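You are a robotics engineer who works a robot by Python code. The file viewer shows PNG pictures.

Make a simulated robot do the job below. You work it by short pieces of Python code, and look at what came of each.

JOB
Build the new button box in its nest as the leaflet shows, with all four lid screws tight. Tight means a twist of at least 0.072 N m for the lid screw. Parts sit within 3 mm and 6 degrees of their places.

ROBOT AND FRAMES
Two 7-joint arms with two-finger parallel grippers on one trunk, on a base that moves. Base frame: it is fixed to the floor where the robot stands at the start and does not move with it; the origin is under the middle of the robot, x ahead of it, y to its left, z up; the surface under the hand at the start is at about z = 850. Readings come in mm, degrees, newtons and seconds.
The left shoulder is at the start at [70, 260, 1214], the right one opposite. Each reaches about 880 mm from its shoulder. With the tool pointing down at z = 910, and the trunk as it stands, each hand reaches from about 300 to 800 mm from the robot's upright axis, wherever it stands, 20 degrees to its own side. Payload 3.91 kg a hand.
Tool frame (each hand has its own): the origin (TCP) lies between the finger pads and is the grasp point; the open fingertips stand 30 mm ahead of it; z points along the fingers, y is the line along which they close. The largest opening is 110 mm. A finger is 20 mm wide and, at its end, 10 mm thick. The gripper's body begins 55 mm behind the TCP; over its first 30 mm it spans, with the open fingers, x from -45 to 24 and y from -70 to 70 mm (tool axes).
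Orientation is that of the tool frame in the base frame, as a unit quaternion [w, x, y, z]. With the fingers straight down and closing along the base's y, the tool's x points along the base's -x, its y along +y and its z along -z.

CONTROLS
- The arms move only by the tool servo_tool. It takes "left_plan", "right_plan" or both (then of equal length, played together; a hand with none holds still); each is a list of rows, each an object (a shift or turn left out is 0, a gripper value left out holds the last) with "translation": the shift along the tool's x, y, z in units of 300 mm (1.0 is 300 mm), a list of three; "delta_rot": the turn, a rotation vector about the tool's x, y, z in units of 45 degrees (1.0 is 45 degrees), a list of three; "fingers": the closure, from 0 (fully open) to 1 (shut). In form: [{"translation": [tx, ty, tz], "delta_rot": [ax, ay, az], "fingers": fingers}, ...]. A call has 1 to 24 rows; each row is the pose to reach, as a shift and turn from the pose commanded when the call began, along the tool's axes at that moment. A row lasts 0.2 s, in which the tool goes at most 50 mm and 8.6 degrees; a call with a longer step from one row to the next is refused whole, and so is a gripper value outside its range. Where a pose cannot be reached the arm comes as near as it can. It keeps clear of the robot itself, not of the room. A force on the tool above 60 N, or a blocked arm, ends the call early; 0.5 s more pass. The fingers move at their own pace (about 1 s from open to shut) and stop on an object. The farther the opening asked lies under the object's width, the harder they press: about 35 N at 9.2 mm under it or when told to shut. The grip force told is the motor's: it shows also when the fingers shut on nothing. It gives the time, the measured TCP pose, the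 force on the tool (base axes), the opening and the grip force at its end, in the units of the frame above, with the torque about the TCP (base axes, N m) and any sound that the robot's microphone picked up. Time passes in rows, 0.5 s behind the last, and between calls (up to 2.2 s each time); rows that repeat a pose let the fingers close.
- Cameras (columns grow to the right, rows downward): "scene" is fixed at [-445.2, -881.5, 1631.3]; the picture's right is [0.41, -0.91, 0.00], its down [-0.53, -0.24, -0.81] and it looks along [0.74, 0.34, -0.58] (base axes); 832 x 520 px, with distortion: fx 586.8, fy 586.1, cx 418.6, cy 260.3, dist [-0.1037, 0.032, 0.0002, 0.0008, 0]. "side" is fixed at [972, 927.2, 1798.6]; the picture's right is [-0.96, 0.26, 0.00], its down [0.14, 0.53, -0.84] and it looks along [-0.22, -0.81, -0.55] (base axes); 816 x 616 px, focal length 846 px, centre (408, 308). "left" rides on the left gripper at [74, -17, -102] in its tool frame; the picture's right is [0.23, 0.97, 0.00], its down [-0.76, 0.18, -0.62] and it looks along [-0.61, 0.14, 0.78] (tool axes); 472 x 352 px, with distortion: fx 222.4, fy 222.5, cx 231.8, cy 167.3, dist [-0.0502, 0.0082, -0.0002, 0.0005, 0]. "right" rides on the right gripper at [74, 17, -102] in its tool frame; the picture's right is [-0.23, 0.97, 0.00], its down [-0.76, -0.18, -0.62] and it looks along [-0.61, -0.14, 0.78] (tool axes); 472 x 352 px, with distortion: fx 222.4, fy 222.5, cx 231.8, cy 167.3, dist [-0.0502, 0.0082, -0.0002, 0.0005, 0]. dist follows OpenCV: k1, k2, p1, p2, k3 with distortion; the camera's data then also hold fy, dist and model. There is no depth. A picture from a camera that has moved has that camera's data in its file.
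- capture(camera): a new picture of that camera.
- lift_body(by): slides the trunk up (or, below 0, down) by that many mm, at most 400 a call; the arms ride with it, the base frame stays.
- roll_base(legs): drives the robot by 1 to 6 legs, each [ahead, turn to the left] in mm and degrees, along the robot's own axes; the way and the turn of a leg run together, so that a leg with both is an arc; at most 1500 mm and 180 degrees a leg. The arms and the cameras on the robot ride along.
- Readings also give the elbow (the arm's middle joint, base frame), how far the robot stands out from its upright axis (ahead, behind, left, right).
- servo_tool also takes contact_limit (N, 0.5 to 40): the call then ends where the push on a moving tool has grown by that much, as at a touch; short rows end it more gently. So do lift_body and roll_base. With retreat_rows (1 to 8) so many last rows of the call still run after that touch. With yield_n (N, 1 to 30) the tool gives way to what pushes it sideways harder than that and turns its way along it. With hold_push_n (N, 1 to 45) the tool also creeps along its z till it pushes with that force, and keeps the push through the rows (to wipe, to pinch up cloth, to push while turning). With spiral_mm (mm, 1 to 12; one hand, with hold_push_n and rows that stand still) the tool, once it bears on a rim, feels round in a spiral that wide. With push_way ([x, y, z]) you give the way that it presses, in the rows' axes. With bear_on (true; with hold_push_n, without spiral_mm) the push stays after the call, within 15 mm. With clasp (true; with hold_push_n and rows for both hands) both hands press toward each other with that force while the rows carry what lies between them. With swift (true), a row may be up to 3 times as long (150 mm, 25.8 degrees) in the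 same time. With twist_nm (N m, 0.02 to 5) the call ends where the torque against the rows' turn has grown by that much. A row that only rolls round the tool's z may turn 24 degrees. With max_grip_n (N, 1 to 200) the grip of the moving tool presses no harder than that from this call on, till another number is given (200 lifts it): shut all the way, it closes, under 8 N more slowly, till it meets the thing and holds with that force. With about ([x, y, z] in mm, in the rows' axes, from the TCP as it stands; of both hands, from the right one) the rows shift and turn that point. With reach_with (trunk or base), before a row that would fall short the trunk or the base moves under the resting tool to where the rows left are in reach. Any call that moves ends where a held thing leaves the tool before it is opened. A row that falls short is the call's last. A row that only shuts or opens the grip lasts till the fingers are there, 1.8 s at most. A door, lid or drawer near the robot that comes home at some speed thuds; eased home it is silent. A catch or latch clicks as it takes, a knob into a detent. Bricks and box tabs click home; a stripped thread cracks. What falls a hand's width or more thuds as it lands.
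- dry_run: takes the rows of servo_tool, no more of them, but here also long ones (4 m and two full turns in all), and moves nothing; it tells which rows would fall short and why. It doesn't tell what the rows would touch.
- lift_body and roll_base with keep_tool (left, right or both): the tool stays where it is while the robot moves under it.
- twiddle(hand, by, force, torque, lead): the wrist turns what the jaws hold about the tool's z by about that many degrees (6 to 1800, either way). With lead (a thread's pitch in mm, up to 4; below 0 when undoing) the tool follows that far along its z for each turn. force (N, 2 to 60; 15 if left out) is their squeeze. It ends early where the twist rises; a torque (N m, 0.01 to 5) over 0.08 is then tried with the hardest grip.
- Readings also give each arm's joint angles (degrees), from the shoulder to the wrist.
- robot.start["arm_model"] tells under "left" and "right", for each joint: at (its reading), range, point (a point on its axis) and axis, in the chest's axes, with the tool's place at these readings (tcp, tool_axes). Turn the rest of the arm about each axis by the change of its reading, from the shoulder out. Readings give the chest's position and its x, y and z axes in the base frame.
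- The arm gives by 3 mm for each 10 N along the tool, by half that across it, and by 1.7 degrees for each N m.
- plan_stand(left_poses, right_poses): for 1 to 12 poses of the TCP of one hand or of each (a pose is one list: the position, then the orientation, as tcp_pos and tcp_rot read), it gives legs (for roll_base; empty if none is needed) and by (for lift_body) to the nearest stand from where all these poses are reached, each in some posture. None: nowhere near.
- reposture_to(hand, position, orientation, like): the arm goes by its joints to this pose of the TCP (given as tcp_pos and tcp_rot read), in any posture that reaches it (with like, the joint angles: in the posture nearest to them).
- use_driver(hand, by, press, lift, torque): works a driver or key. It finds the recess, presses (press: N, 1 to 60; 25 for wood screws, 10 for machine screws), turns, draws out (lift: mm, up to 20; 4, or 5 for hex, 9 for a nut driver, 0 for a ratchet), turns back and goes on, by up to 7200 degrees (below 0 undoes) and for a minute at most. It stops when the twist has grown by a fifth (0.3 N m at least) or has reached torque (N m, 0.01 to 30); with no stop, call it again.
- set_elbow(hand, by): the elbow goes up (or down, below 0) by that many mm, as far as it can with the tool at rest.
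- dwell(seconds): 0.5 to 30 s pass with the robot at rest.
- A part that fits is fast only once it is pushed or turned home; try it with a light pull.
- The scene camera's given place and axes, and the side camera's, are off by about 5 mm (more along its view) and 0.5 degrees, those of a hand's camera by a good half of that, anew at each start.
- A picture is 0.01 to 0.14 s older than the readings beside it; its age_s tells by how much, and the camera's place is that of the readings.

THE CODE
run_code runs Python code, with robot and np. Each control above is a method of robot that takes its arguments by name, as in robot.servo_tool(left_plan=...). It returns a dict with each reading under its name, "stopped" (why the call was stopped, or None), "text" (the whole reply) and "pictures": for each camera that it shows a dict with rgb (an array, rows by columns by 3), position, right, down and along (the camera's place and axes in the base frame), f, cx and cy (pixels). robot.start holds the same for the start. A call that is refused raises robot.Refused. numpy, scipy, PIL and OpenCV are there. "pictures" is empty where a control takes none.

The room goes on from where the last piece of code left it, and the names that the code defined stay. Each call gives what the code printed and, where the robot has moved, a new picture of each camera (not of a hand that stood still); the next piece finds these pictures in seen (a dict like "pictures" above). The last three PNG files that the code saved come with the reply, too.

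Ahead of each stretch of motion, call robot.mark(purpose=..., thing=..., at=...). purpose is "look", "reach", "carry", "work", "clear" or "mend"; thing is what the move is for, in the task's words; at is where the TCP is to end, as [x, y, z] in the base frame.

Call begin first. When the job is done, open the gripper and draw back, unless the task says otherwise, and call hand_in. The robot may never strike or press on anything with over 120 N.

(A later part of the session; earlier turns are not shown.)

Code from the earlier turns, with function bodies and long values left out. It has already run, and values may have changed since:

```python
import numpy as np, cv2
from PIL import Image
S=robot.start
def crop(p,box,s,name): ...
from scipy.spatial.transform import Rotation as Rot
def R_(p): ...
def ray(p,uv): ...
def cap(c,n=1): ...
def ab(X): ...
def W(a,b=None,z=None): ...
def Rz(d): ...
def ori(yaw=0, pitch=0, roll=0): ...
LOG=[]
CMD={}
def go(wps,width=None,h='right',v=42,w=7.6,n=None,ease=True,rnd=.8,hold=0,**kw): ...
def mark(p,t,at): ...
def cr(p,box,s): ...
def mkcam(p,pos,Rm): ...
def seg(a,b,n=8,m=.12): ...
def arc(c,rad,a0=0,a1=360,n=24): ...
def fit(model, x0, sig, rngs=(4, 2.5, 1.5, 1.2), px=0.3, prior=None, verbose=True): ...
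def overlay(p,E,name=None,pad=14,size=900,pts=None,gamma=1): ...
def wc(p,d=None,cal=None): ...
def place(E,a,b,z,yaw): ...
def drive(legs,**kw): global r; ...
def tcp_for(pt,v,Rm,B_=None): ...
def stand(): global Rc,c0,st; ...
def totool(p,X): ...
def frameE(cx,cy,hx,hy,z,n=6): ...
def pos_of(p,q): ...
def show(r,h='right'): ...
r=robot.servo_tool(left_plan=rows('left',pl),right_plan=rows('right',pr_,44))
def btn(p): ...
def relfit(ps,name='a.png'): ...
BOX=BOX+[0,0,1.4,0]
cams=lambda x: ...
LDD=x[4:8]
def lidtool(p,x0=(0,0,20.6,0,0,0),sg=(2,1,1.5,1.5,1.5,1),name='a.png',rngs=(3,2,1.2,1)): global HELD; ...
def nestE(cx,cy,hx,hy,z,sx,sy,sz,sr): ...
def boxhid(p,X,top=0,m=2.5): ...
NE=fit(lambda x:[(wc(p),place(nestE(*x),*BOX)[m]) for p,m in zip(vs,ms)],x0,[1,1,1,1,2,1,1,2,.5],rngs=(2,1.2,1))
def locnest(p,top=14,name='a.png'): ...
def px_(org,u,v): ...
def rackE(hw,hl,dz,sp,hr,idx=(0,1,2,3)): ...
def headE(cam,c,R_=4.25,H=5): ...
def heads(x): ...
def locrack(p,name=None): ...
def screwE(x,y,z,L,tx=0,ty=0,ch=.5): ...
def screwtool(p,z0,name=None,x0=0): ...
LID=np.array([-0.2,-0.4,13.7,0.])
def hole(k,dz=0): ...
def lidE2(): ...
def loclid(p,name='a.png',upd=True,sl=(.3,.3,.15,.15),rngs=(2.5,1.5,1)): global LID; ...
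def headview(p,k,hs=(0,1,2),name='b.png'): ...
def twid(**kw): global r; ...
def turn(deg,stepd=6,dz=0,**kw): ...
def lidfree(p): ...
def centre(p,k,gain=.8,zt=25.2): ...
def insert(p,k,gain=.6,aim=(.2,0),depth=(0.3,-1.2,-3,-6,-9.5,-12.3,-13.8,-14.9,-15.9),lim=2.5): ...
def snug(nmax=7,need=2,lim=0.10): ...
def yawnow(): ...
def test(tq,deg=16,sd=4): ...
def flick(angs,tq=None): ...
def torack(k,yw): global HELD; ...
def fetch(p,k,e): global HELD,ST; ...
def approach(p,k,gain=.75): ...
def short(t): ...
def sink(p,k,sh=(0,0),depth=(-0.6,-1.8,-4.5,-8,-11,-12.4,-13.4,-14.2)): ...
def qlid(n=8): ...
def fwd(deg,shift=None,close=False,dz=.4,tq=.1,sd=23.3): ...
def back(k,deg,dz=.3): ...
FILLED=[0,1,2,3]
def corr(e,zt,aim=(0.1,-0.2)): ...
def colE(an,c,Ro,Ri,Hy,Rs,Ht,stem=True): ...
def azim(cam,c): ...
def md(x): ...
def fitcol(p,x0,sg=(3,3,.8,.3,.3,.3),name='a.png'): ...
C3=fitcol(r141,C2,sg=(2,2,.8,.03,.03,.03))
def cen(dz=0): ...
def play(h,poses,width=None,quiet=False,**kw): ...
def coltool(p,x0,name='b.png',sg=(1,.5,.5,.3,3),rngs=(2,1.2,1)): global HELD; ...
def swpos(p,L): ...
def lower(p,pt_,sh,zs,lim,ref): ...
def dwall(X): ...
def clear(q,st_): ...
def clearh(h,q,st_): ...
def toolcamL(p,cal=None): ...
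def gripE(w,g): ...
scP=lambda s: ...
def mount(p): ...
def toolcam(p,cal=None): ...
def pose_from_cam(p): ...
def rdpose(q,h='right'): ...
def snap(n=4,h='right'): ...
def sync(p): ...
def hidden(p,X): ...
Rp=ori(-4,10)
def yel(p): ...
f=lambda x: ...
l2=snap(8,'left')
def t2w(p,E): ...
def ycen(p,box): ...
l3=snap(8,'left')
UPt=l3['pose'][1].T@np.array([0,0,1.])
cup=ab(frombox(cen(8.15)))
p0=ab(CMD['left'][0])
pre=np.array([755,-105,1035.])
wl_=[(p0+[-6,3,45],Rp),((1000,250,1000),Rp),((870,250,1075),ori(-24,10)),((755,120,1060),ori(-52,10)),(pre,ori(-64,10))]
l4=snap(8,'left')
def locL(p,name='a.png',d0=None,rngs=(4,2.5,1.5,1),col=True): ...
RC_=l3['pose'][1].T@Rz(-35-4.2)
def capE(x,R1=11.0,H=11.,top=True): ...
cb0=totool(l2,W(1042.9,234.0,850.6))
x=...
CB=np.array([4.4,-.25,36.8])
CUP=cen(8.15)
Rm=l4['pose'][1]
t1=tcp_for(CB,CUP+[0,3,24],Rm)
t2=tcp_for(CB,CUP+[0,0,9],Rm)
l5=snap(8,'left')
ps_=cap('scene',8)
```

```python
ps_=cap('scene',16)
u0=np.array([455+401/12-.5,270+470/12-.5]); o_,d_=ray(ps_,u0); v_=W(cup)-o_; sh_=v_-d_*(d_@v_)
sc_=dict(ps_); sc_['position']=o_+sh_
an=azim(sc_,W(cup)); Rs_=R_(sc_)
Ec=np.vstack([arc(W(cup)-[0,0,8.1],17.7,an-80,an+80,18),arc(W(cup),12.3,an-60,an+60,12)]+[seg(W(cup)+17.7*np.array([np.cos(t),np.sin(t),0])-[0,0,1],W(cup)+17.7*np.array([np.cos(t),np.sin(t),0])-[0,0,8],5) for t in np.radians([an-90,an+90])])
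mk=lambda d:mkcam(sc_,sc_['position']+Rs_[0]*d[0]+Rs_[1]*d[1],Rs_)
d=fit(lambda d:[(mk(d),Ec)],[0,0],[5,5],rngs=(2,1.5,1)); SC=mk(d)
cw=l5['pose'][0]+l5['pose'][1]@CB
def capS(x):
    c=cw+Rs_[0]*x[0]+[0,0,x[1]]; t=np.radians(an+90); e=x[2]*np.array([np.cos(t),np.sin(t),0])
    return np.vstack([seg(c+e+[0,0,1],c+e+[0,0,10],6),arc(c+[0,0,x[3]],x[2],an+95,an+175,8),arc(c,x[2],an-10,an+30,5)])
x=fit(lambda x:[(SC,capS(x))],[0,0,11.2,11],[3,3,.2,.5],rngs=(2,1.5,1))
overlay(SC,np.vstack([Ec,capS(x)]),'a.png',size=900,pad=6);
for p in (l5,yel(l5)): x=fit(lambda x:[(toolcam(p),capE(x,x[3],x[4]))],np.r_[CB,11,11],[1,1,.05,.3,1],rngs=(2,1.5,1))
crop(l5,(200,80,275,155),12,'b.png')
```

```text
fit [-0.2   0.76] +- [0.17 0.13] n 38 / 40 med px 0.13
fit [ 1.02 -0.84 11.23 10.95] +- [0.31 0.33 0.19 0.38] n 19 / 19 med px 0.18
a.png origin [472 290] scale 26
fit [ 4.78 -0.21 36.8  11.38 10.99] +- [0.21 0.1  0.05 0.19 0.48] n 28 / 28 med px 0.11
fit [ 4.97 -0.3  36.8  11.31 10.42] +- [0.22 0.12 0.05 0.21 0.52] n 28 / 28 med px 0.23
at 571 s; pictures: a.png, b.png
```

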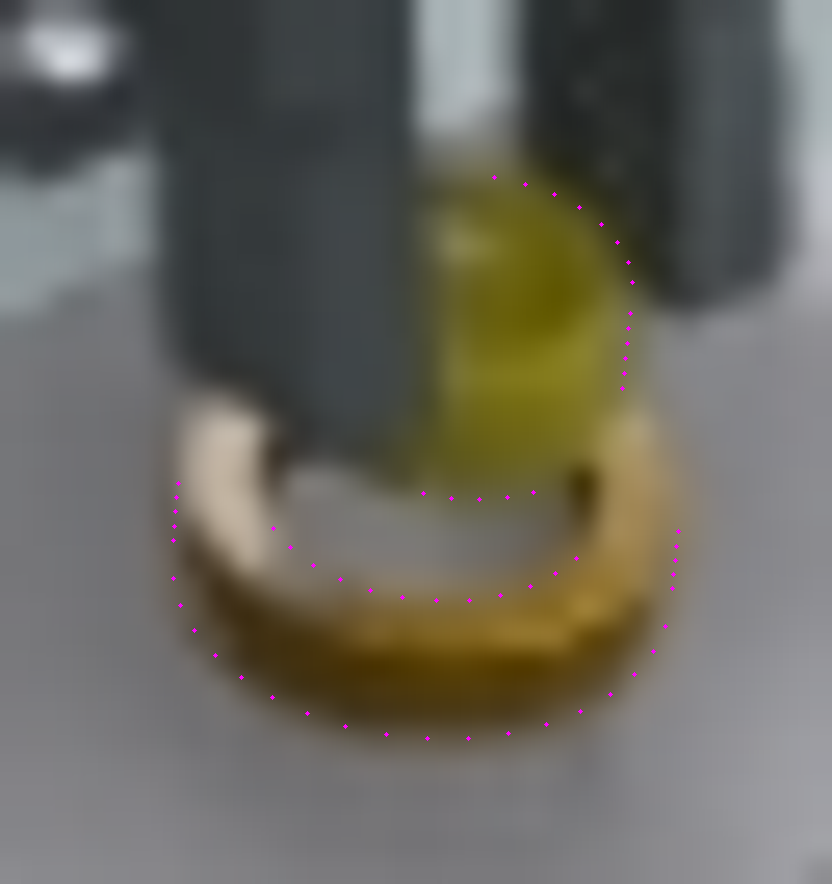

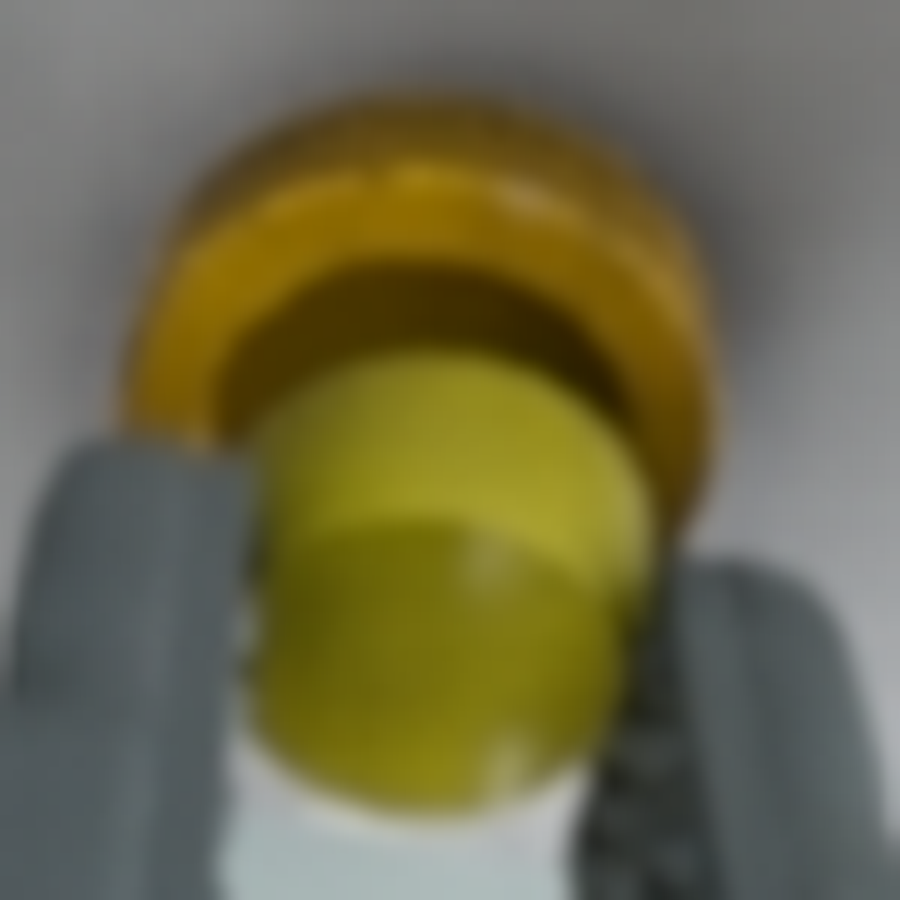

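```python
CB=np.array([4.15,-.1,37.7])
def lowerL(p,sh,zs,lim):
    sync(p); Rm=p['pose'][1]; e=pos_of(p,CB)-CUP; o=e[:2]+sh
    ps=[(W(tcp_for(CB,CUP+np.r_[o,z],Rm)),Rm) for z in zs]
    assert all(np.linalg.norm(x-p['pose'][0])<14 for x,_ in ps)
    play('left',ps,contact_limit=lim)
e=pos_of(l5,CB)-CUP; print(e)
lowerL(l5,-.75*e[:2],[5.5,3.5,2],3)
l6=snap(8,'left'); locL(l6,d0=l5['off']); print('cap bottom rel cup',pos_of(l6,CB)-CUP,'axis',np.degrees(ab(l6['pose'][1]@UPt))[:2])
crop(l6,(200,80,275,155),12,'b.png')
```

```text
[ 1.04 -0.24  7.91]
t 572.2 stop None | ab [ 671.09 -333.74  970.7 ] ypr [-88.94  10.27  -0.01] F [-0.05 -0.28  0.1 ] T [-0.03  0.03  0.02] w 20.4 g 35.1
   read-cmd [-2.5   1.87  0.1 ] q [108.0, -3.4, -111.0, 97.9, -58.9, 7.0, 140.8]
    left joints allow a turn about the tool's z of : [240.0, -40.0]
    stops so far : 1, the hardest at 87 N
fit [ 1.93 -0.01  0.5  -0.14  0.14 -0.2 ] +- [0.15 0.18 0.17 0.11 0.1  0.13] n 68 / 121 med px 0.21
a.png origin [139   0] scale 5
cap bottom rel cup [-0.75  0.42  2.19] axis [0.24 0.23]
at 572 s; pictures: scene, left, side, a.png, b.png
```

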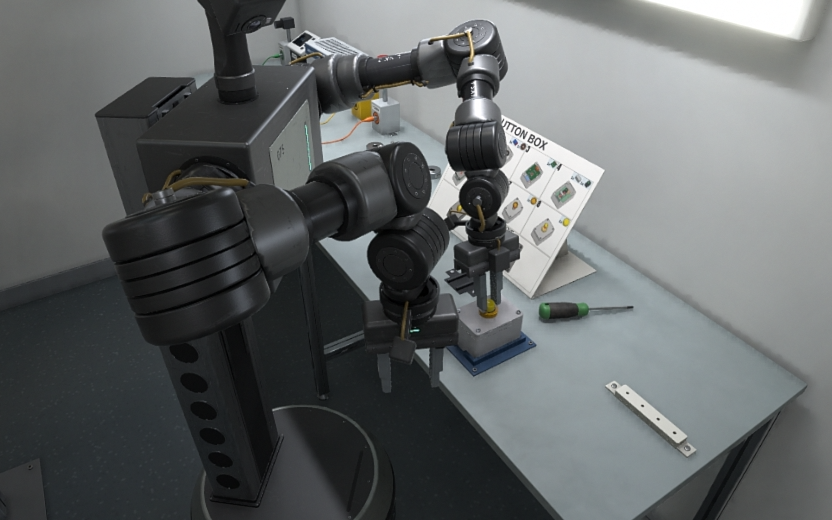

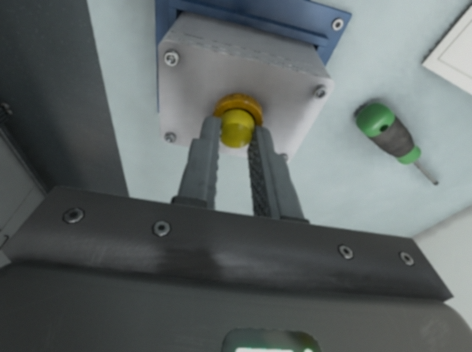

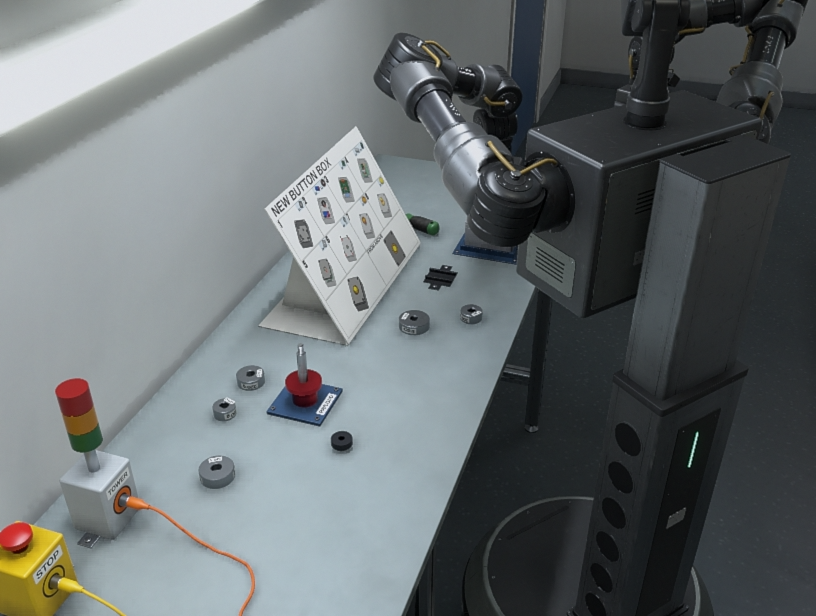

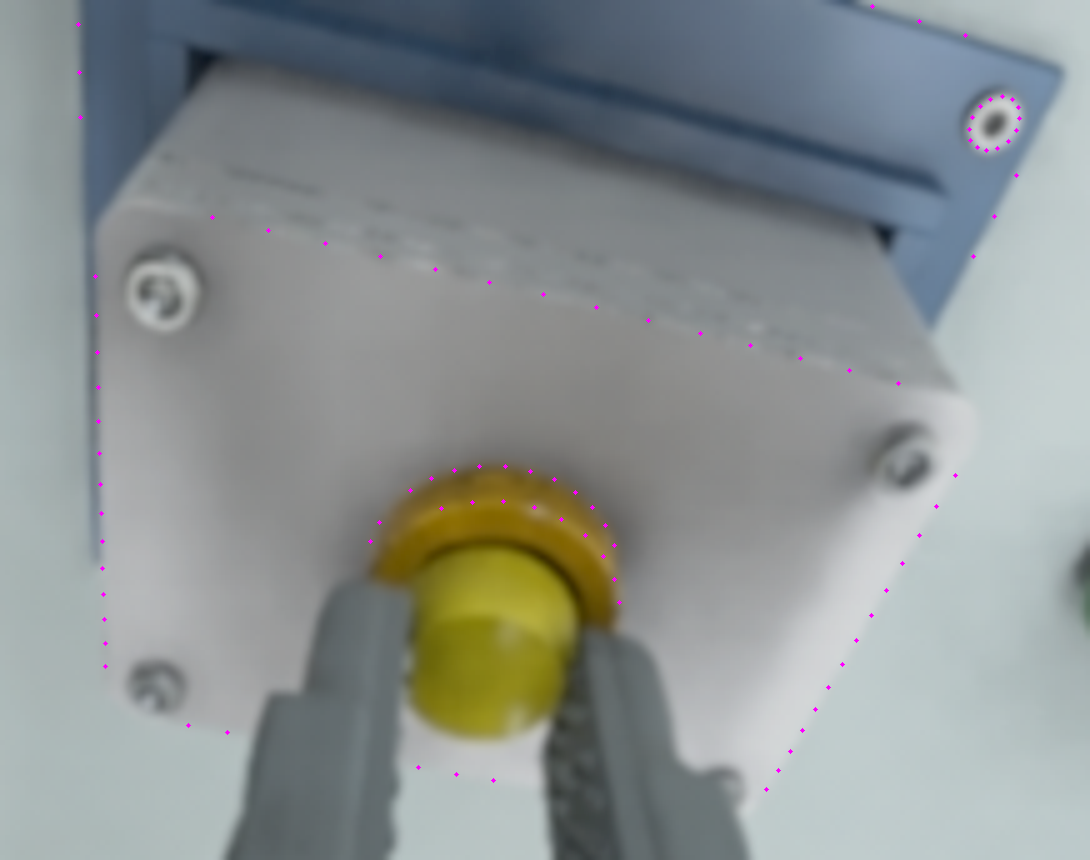

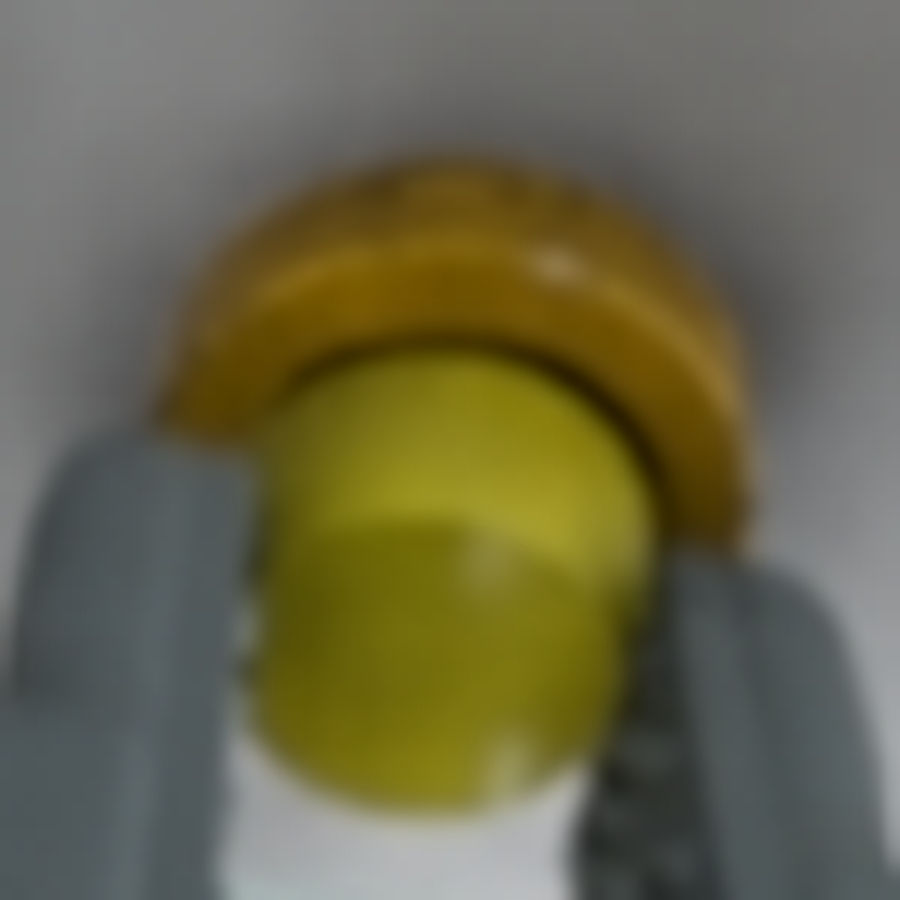

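```python
lowerL(l6,np.array([.6,-.4]),[1.2,0,-1.5,-3,-4.5,-6],3)
l7=snap(8,'left'); locL(l7,d0=l6['off']); print('cap bottom rel cup',pos_of(l7,CB)-CUP,'axis',np.degrees(ab(l7['pose'][1]@UPt))[:2])
crop(l7,(200,80,275,155),12,'b.png')
```

```text
t 573.7 stop None | ab [ 670.11 -333.56  965.8 ] ypr [-88.94  10.27  -0.01] F [-0.77 -0.3   0.7 ] T [ 0.01  0.02 -0.03] w 20.4 g 34.8
   read-cmd [-3.14  1.87  3.21] q [107.2, -3.4, -111.4, 97.9, -58.8, 6.3, 140.6]
    left joints allow a turn about the tool's z of : [240.0, -40.0]
    stops so far : 1, the hardest at 87 N
fit [ 2.03 -0.88 -0.66  0.05  0.13  0.24] +- [0.16 0.16 0.18 0.1  0.1  0.13] n 59 / 114 med px 0.20
a.png origin [137   0] scale 4
cap bottom rel cup [-0.25  0.56 -3.84] axis [0.24 0.07]
at 574 s; pictures: scene, left, side, a.png, b.png
```

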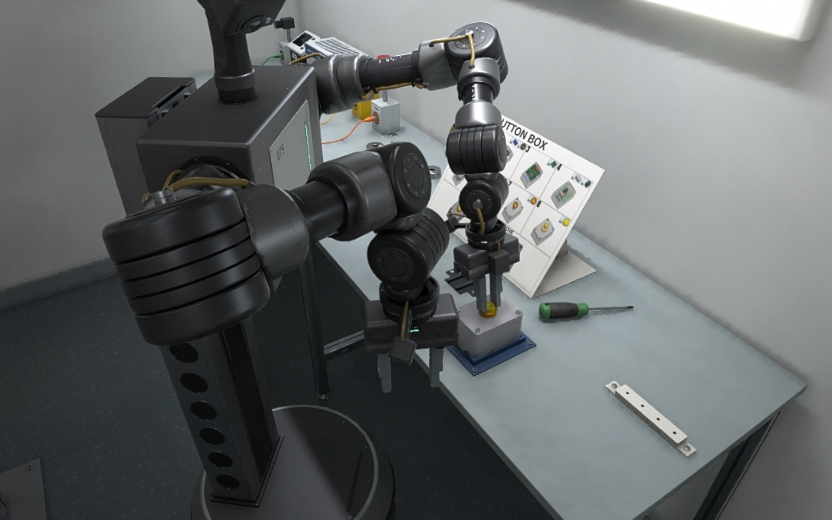

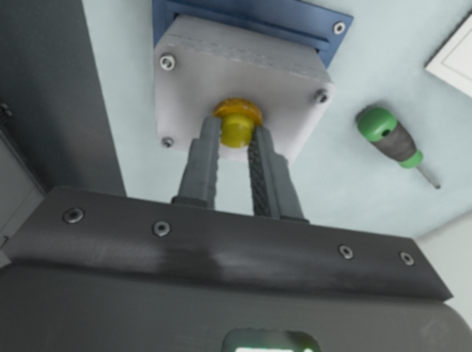

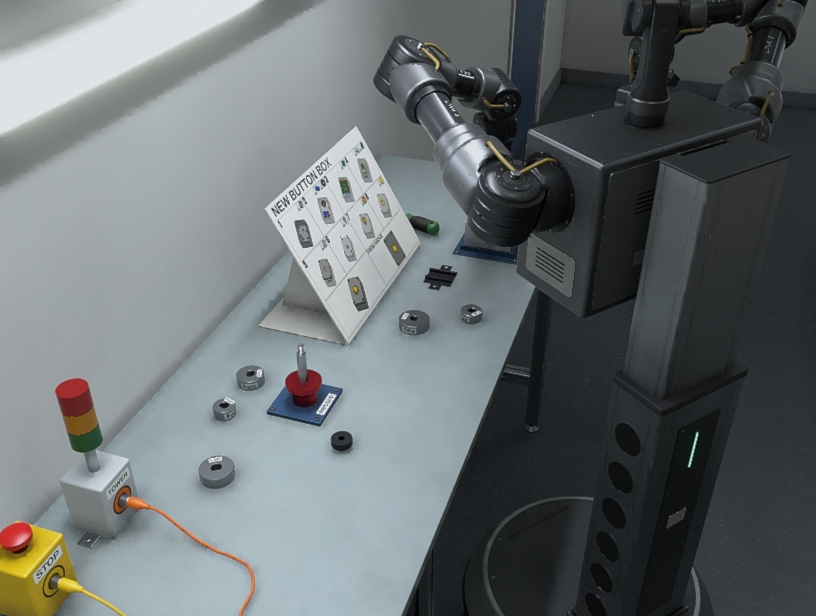

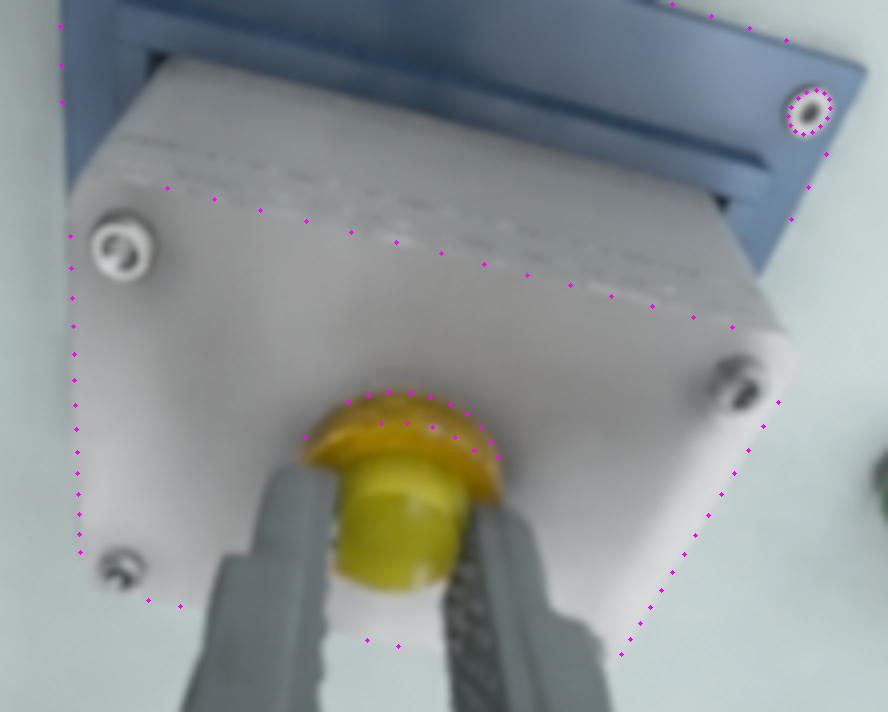

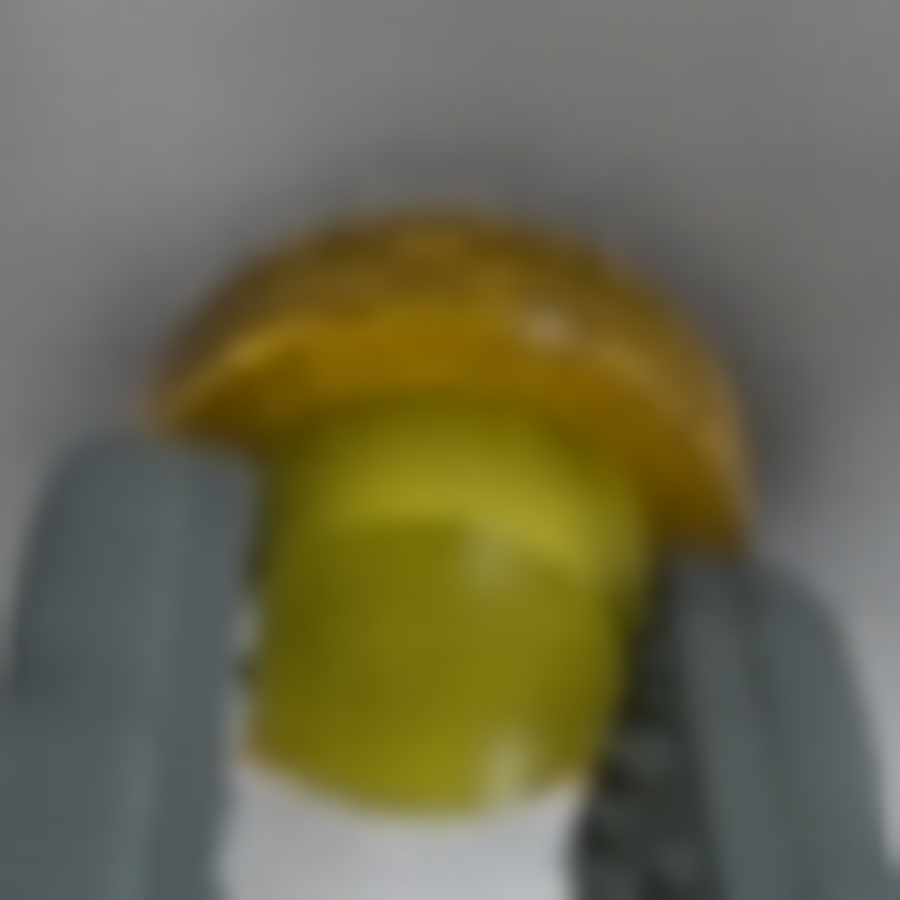

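```python
mark('work','cap',tcp_for(CB,CUP+[0,0,-5.5],l7['pose'][1]))
lowerL(l7,np.array([.1,-.4]),list(-3.84-np.arange(1,10)*1.2),18)
print(r['text'][-400:])
l8=snap(8,'left'); locL(l8,d0=l7['off']); print('cap bottom rel cup',pos_of(l8,CB)-CUP,'axis',np.degrees(ab(l8['pose'][1]@UPt))[:2],'low finger corner',pos_of(l8,(10,11,30))-CUP)
crop(l8,(200,80,275,155),12,'b.png')
```

```text
t 575.8 stop stopped in row 8 (left hand): the force on the tool changed by as much as was asked; the commanded pose now lies on the row's line, as far along as the tool got | ab [ 672.5  -333.84  962.9 ] ypr [-88.91  10.36  -0.32] F [-0.82  0.65  2.7 ] T [0.01 0.11 0.02] w 20.4 g 35.0
   >> heard snap
   read-cmd [0. 0. 0.] q [107.5, -3.5, -112.2, 97.7, -57.7, 6.6, 140.7]
    left joints allow a turn about the tool's z of : [240.0, -40.0]
    heard : snap
    stops so far : 1, the hardest at 87 N
    stopped in row 8 (left hand) : the force on the tool changed by as much as was asked; the commanded pose now lies on the row's line, as far along as the tool got
[259.4, -190.9, -72.4]
stands out: [535.0, 284.0, 323.0, 633.0]
chest position: [258.9, -183.6, 1211.6]
chest axes: [[0.3033, -0.9529, 0.0006], [0.9529, 0.3033, 0.0], [-0.0002, 0.0006, 1.0]]
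heard: snap
stops so far: 1, the hardest at 87 N
stopped in row 8 (left hand): the force on the tool changed by as much as was asked; the commanded pose now lies on the row's line, as far along as the tool got
fit [ 1.53 -0.12  0.66  0.1  -0.01 -0.03] +- [0.15 0.16 0.18 0.11 0.1  0.13] n 63 / 116 med px 0.21
a.png origin [136   0] scale 4
cap bottom rel cup [-0.08  0.58 -5.16] axis [0.33 0.09] low finger corner [11.08  7.65  1.33]
at 576 s; pictures: scene, side, a.png, b.png
```

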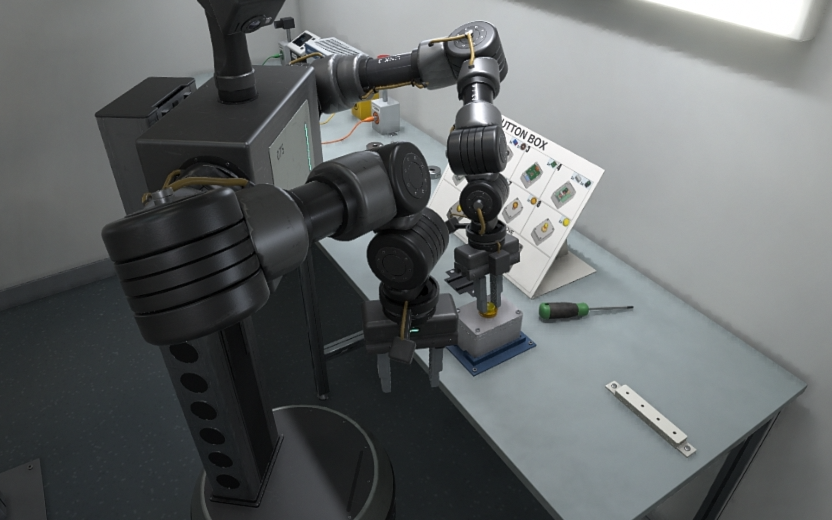

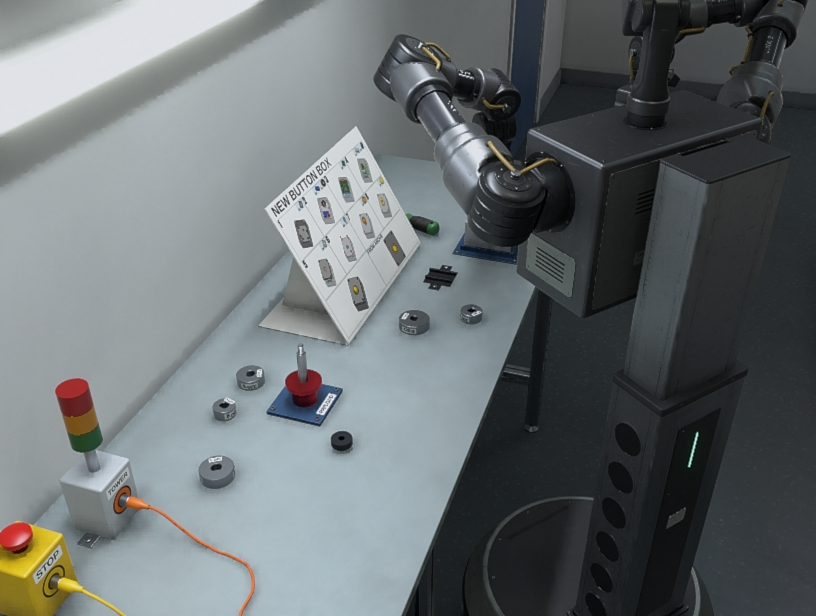

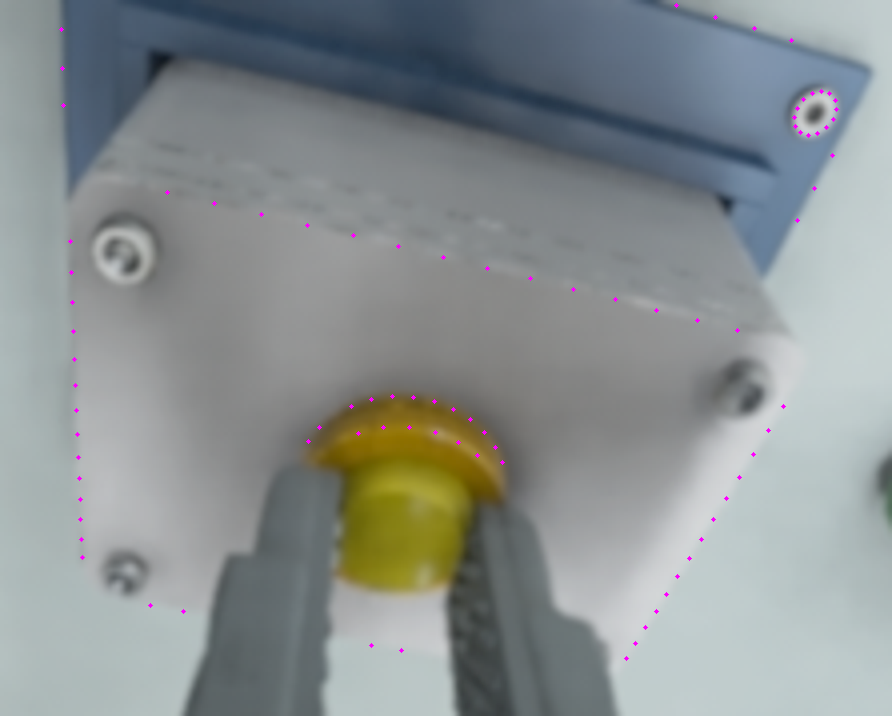

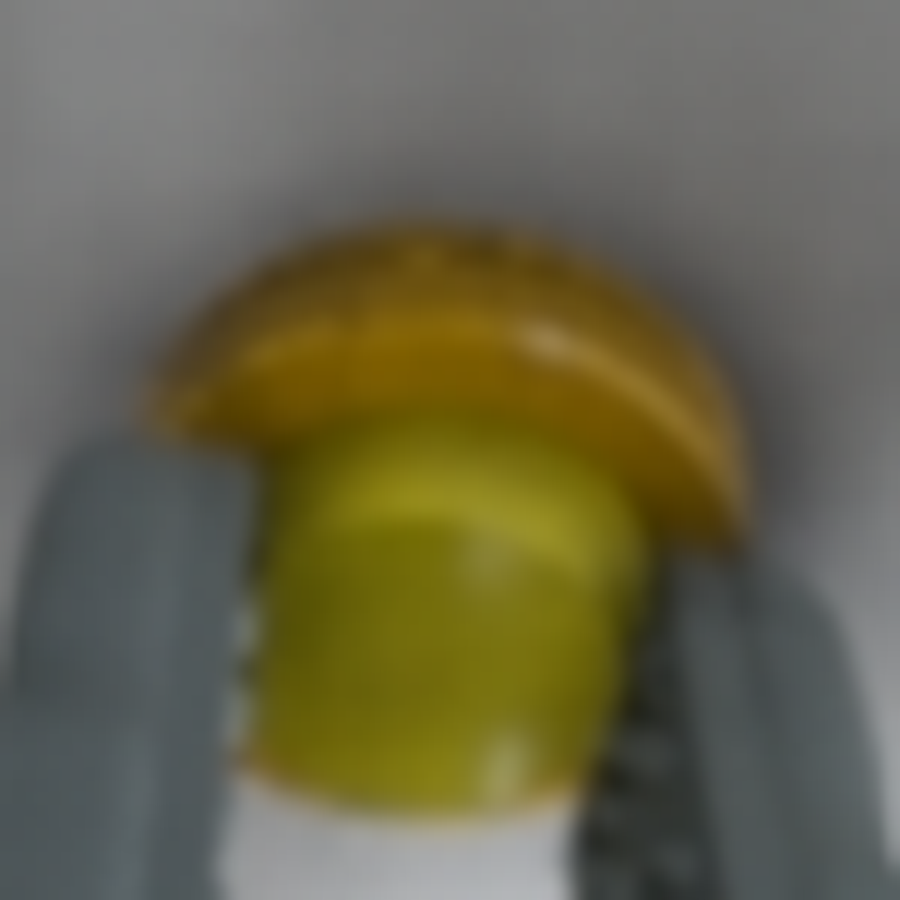

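```python
pz=ab(CMD['left'][0]); Rm=CMD['left'][1]
play('left',[(W(pz+[0,0,z]),Rm) for z in (1,2,3,3,3)])
l9=snap(8,'left'); locL(l9,d0=l8['off']); print('cap bottom rel cup',pos_of(l9,CB)-CUP)
Image.fromarray(np.hstack([cr(p,(200,80,275,155),8) for p in (l8,l9)])).save('b.png')
```

```text
t 576.8 stop None | ab [ 672.76 -335.25  964.1 ] ypr [-88.91  10.11  -0.31] F [-0.91  0.95 -2.7 ] T [ 0.06  0.04 -0.02] w 20.4 g 34.9
   read-cmd [ 0.25 -1.41 -1.8 ] q [107.6, -3.7, -112.1, 97.5, -57.9, 6.8, 140.7]
    left_mean force : [0.11, 0.28, -2.82]
    right_mean force : [-0.67, 0.3, -0.13]
    left joints allow a turn about the tool's z of : [240.0, -40.0]
    stops so far : 1, the hardest at 87 N
fit [ 1.64  0.44 -0.52 -0.02  0.04 -0.49] +- [0.14 0.15 0.18 0.11 0.11 0.13] n 71 / 118 med px 0.30
a.png origin [135   0] scale 4
cap bottom rel cup [-0.18 -0.19 -5.27]
at 577 s; pictures: scene, side, a.png, b.png
```

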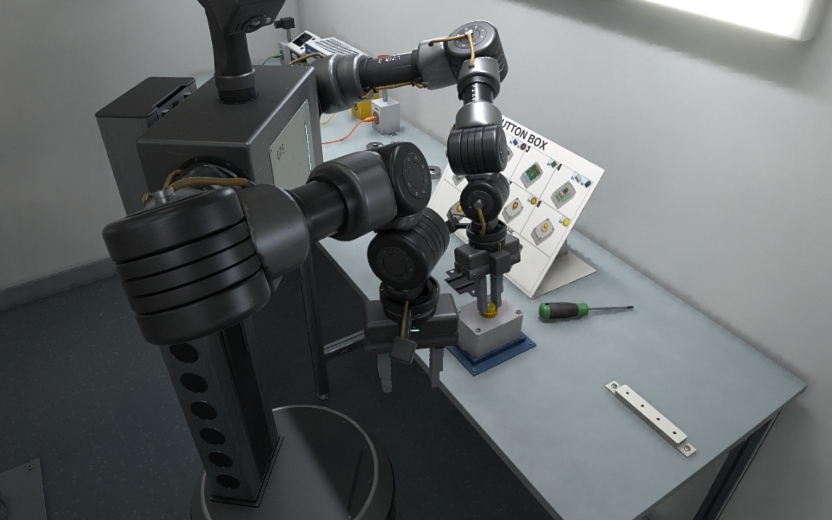

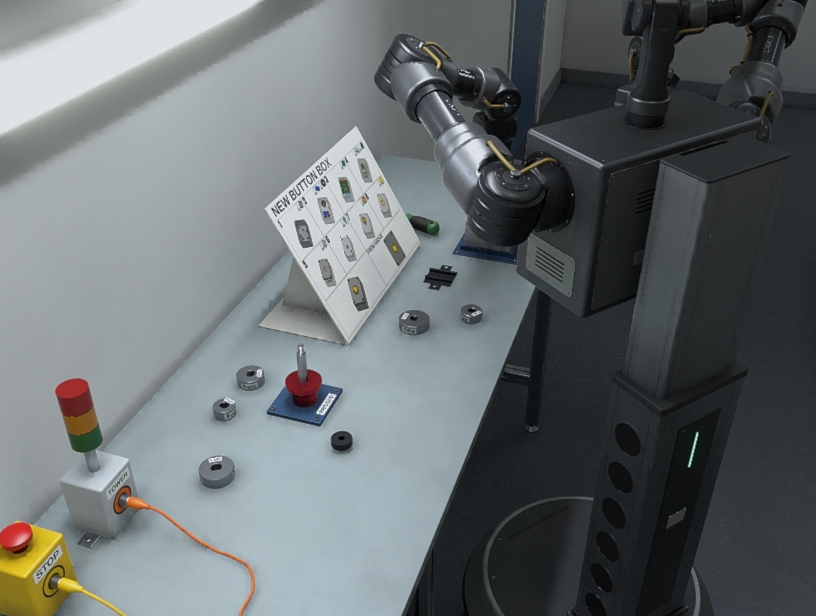

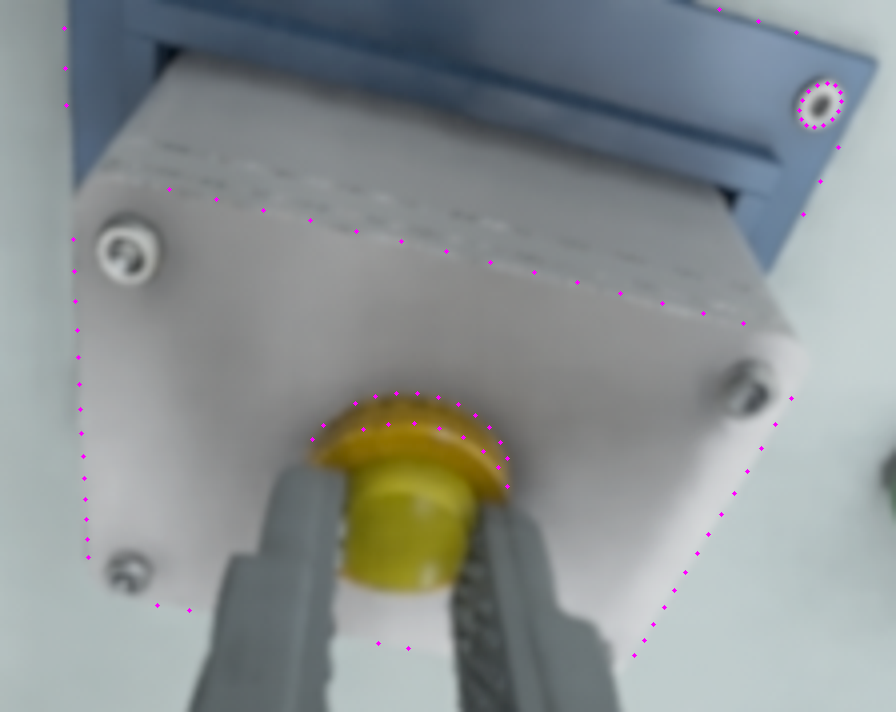

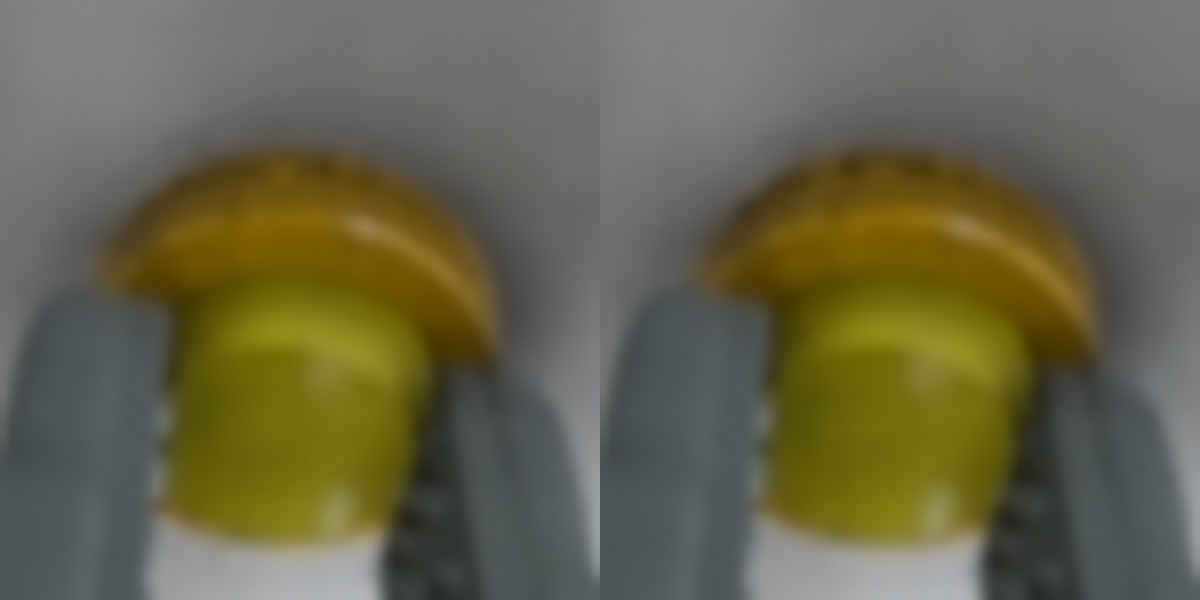

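```python
endp=np.array([690,-250,1085.])
mark('clear','cap',endp)
play('left',[(W(pz+[0,0,.6]),Rm)]*4,[None,None,60,60])
assert r['left_gripper_width']>50 and not r['stopped']
go([(pz+[0,4,50],None),(endp,None)],width=100,h='left',rnd=.6)
HELD=None
l10=snap(8,'left'); crop(l10,(120,0,350,200),5,'a.png')
ps_=cap('scene',12); crop(ps_,(425,265,555,385),8,'b.png')
```

```text
t 578.1 stop None | ab [ 671.7  -336.36  962.9 ] ypr [-88.91  10.11  -0.31] F [ 0.16 -0.75 -0.4 ] T [-0.01 -0.06  0.  ] w 60.4 g 0.1
   read-cmd [-0.8  -2.52 -0.6 ] q [107.4, -3.6, -112.2, 97.5, -57.8, 6.7, 140.6]
    left_mean force : [0.03, -0.03, -0.18]
    right_mean force : [0.05, 0.05, 0.25]
    left joints allow a turn about the tool's z of : [240.0, -40.0]
    stops so far : 1, the hardest at 87 N
t 579.6 stop None | ab [ 690.25 -251.1  1085.7 ] ypr [-88.91  10.36  -0.32] F [-0.32  0.63  0.  ] T [-0.01  0.   -0.02] w 100.0 g 0.1
   read-cmd [ 0.25 -1.1   0.7 ] q [121.2, 10.5, -103.0, 115.4, -63.6, 16.3, 146.4]
    left joints allow a turn about the tool's z of : [320.0, -20.0]
    stops so far : 1, the hardest at 87 N
at 580 s; pictures: scene, left, side, a.png, b.png
```

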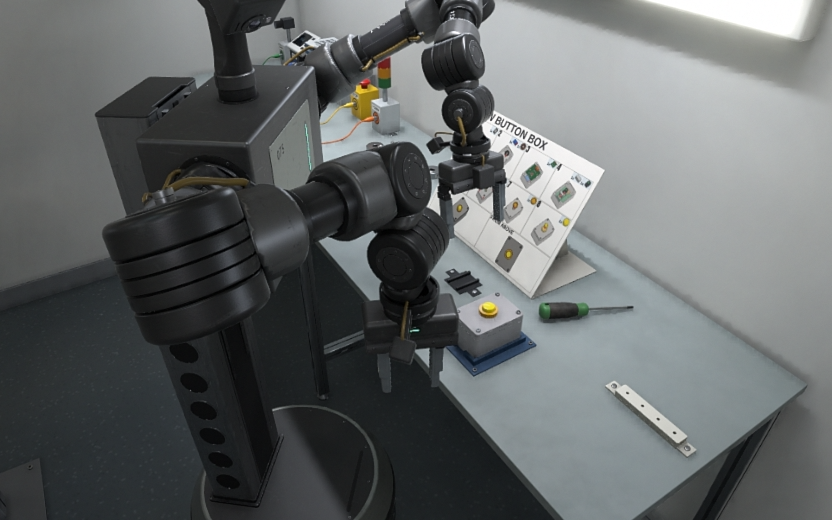

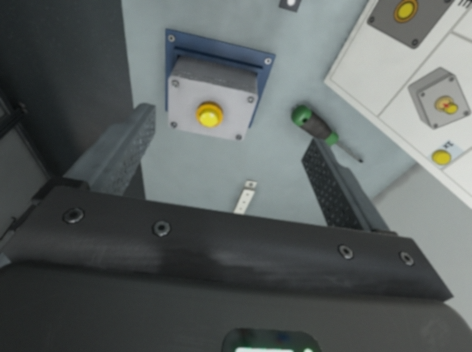

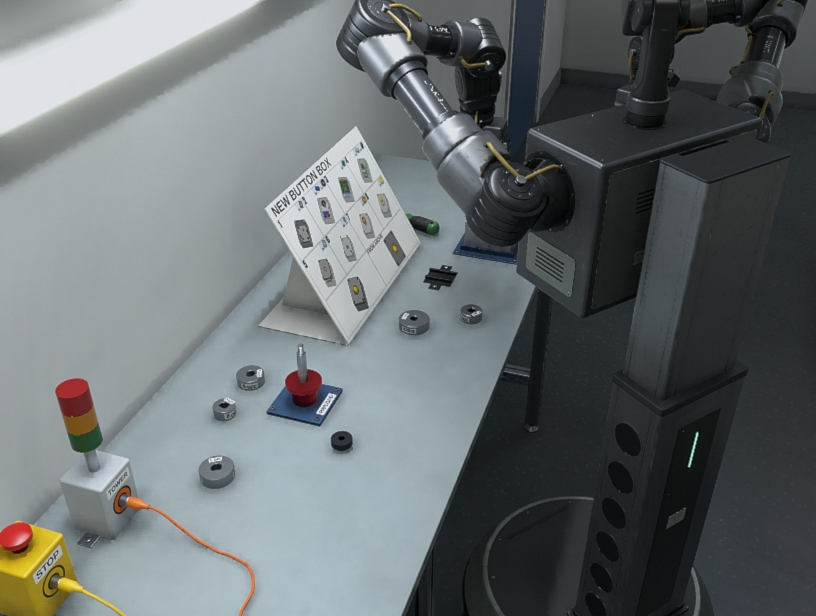

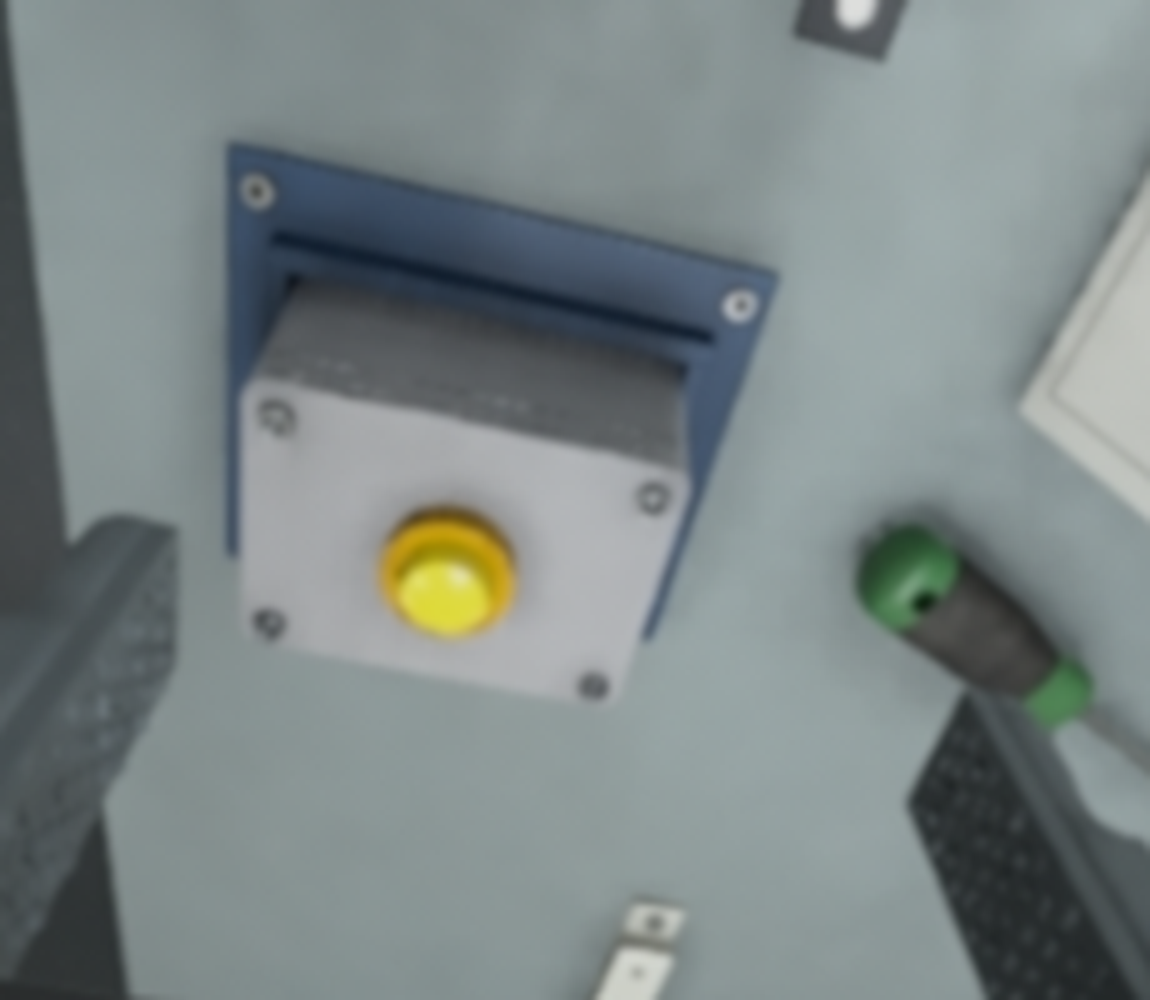

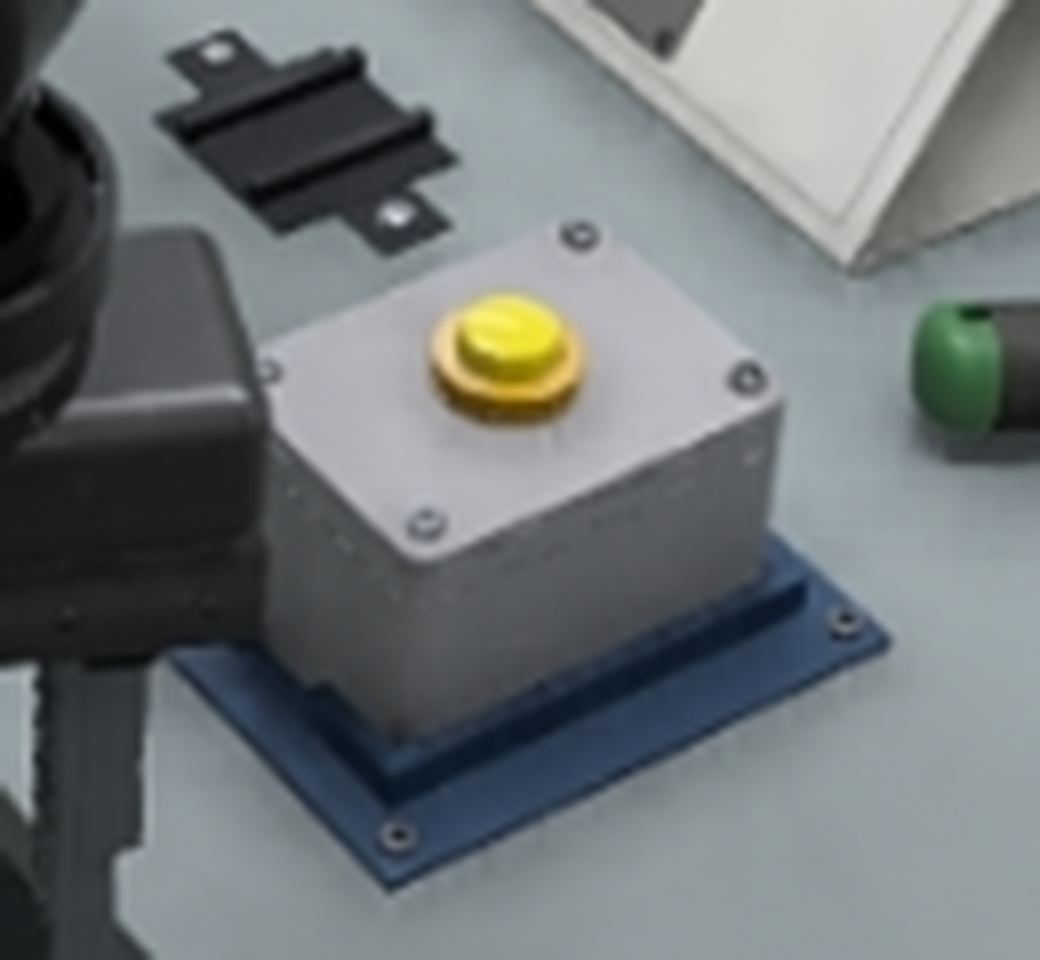

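```python
En=place(nestE(*NE),*BOX); En=En[~boxhid(l10,En[:,0],14)]
L0=frameE(0,0,LDD[0],LDD[1],-.5,14)
wl2=lambda l:place(L0@Rz(l[3]).T+l[:3],*BOX)
x=fit(lambda x:[(wc(l10,x[:6]),np.vstack([En,wl2(x[6:])]))],np.r_[1.5,0,0,0,0,0,LID],[2,2,1,.1,.1,.3,2,2,2,1],rngs=(3,2,1.2,1),px=.5)
print('lid now',x[6:],'before',LID)
pd_=cap('side',4)
Image.fromarray(np.hstack([S['pictures']['side']['rgb'],pd_['rgb']])).save('a.png')
Image.fromarray(np.hstack([S['pictures']['scene']['rgb'],ps_['rgb']])).save('b.png')
print([(q['t'],q['heard']) for q in LOG if 'heard' in q])
```

```text
fit [ 0.94 -0.37  0.04 -0.02 -0.01 -0.23  1.39  0.01 15.2   0.04] +- [0.46 0.42 0.5  0.09 0.1  0.12 0.22 0.42 0.67 0.28] n 122 / 123 med px 0.19
lid now [ 1.39  0.01 15.2   0.04] before [ 1.44 -0.58 13.99  0.08]
[(128.6, 'snap'), (170.7, 'snap'), (555.6, 'snap'), (575.8, 'snap')]
at 580 s; pictures: a.png, b.png
```

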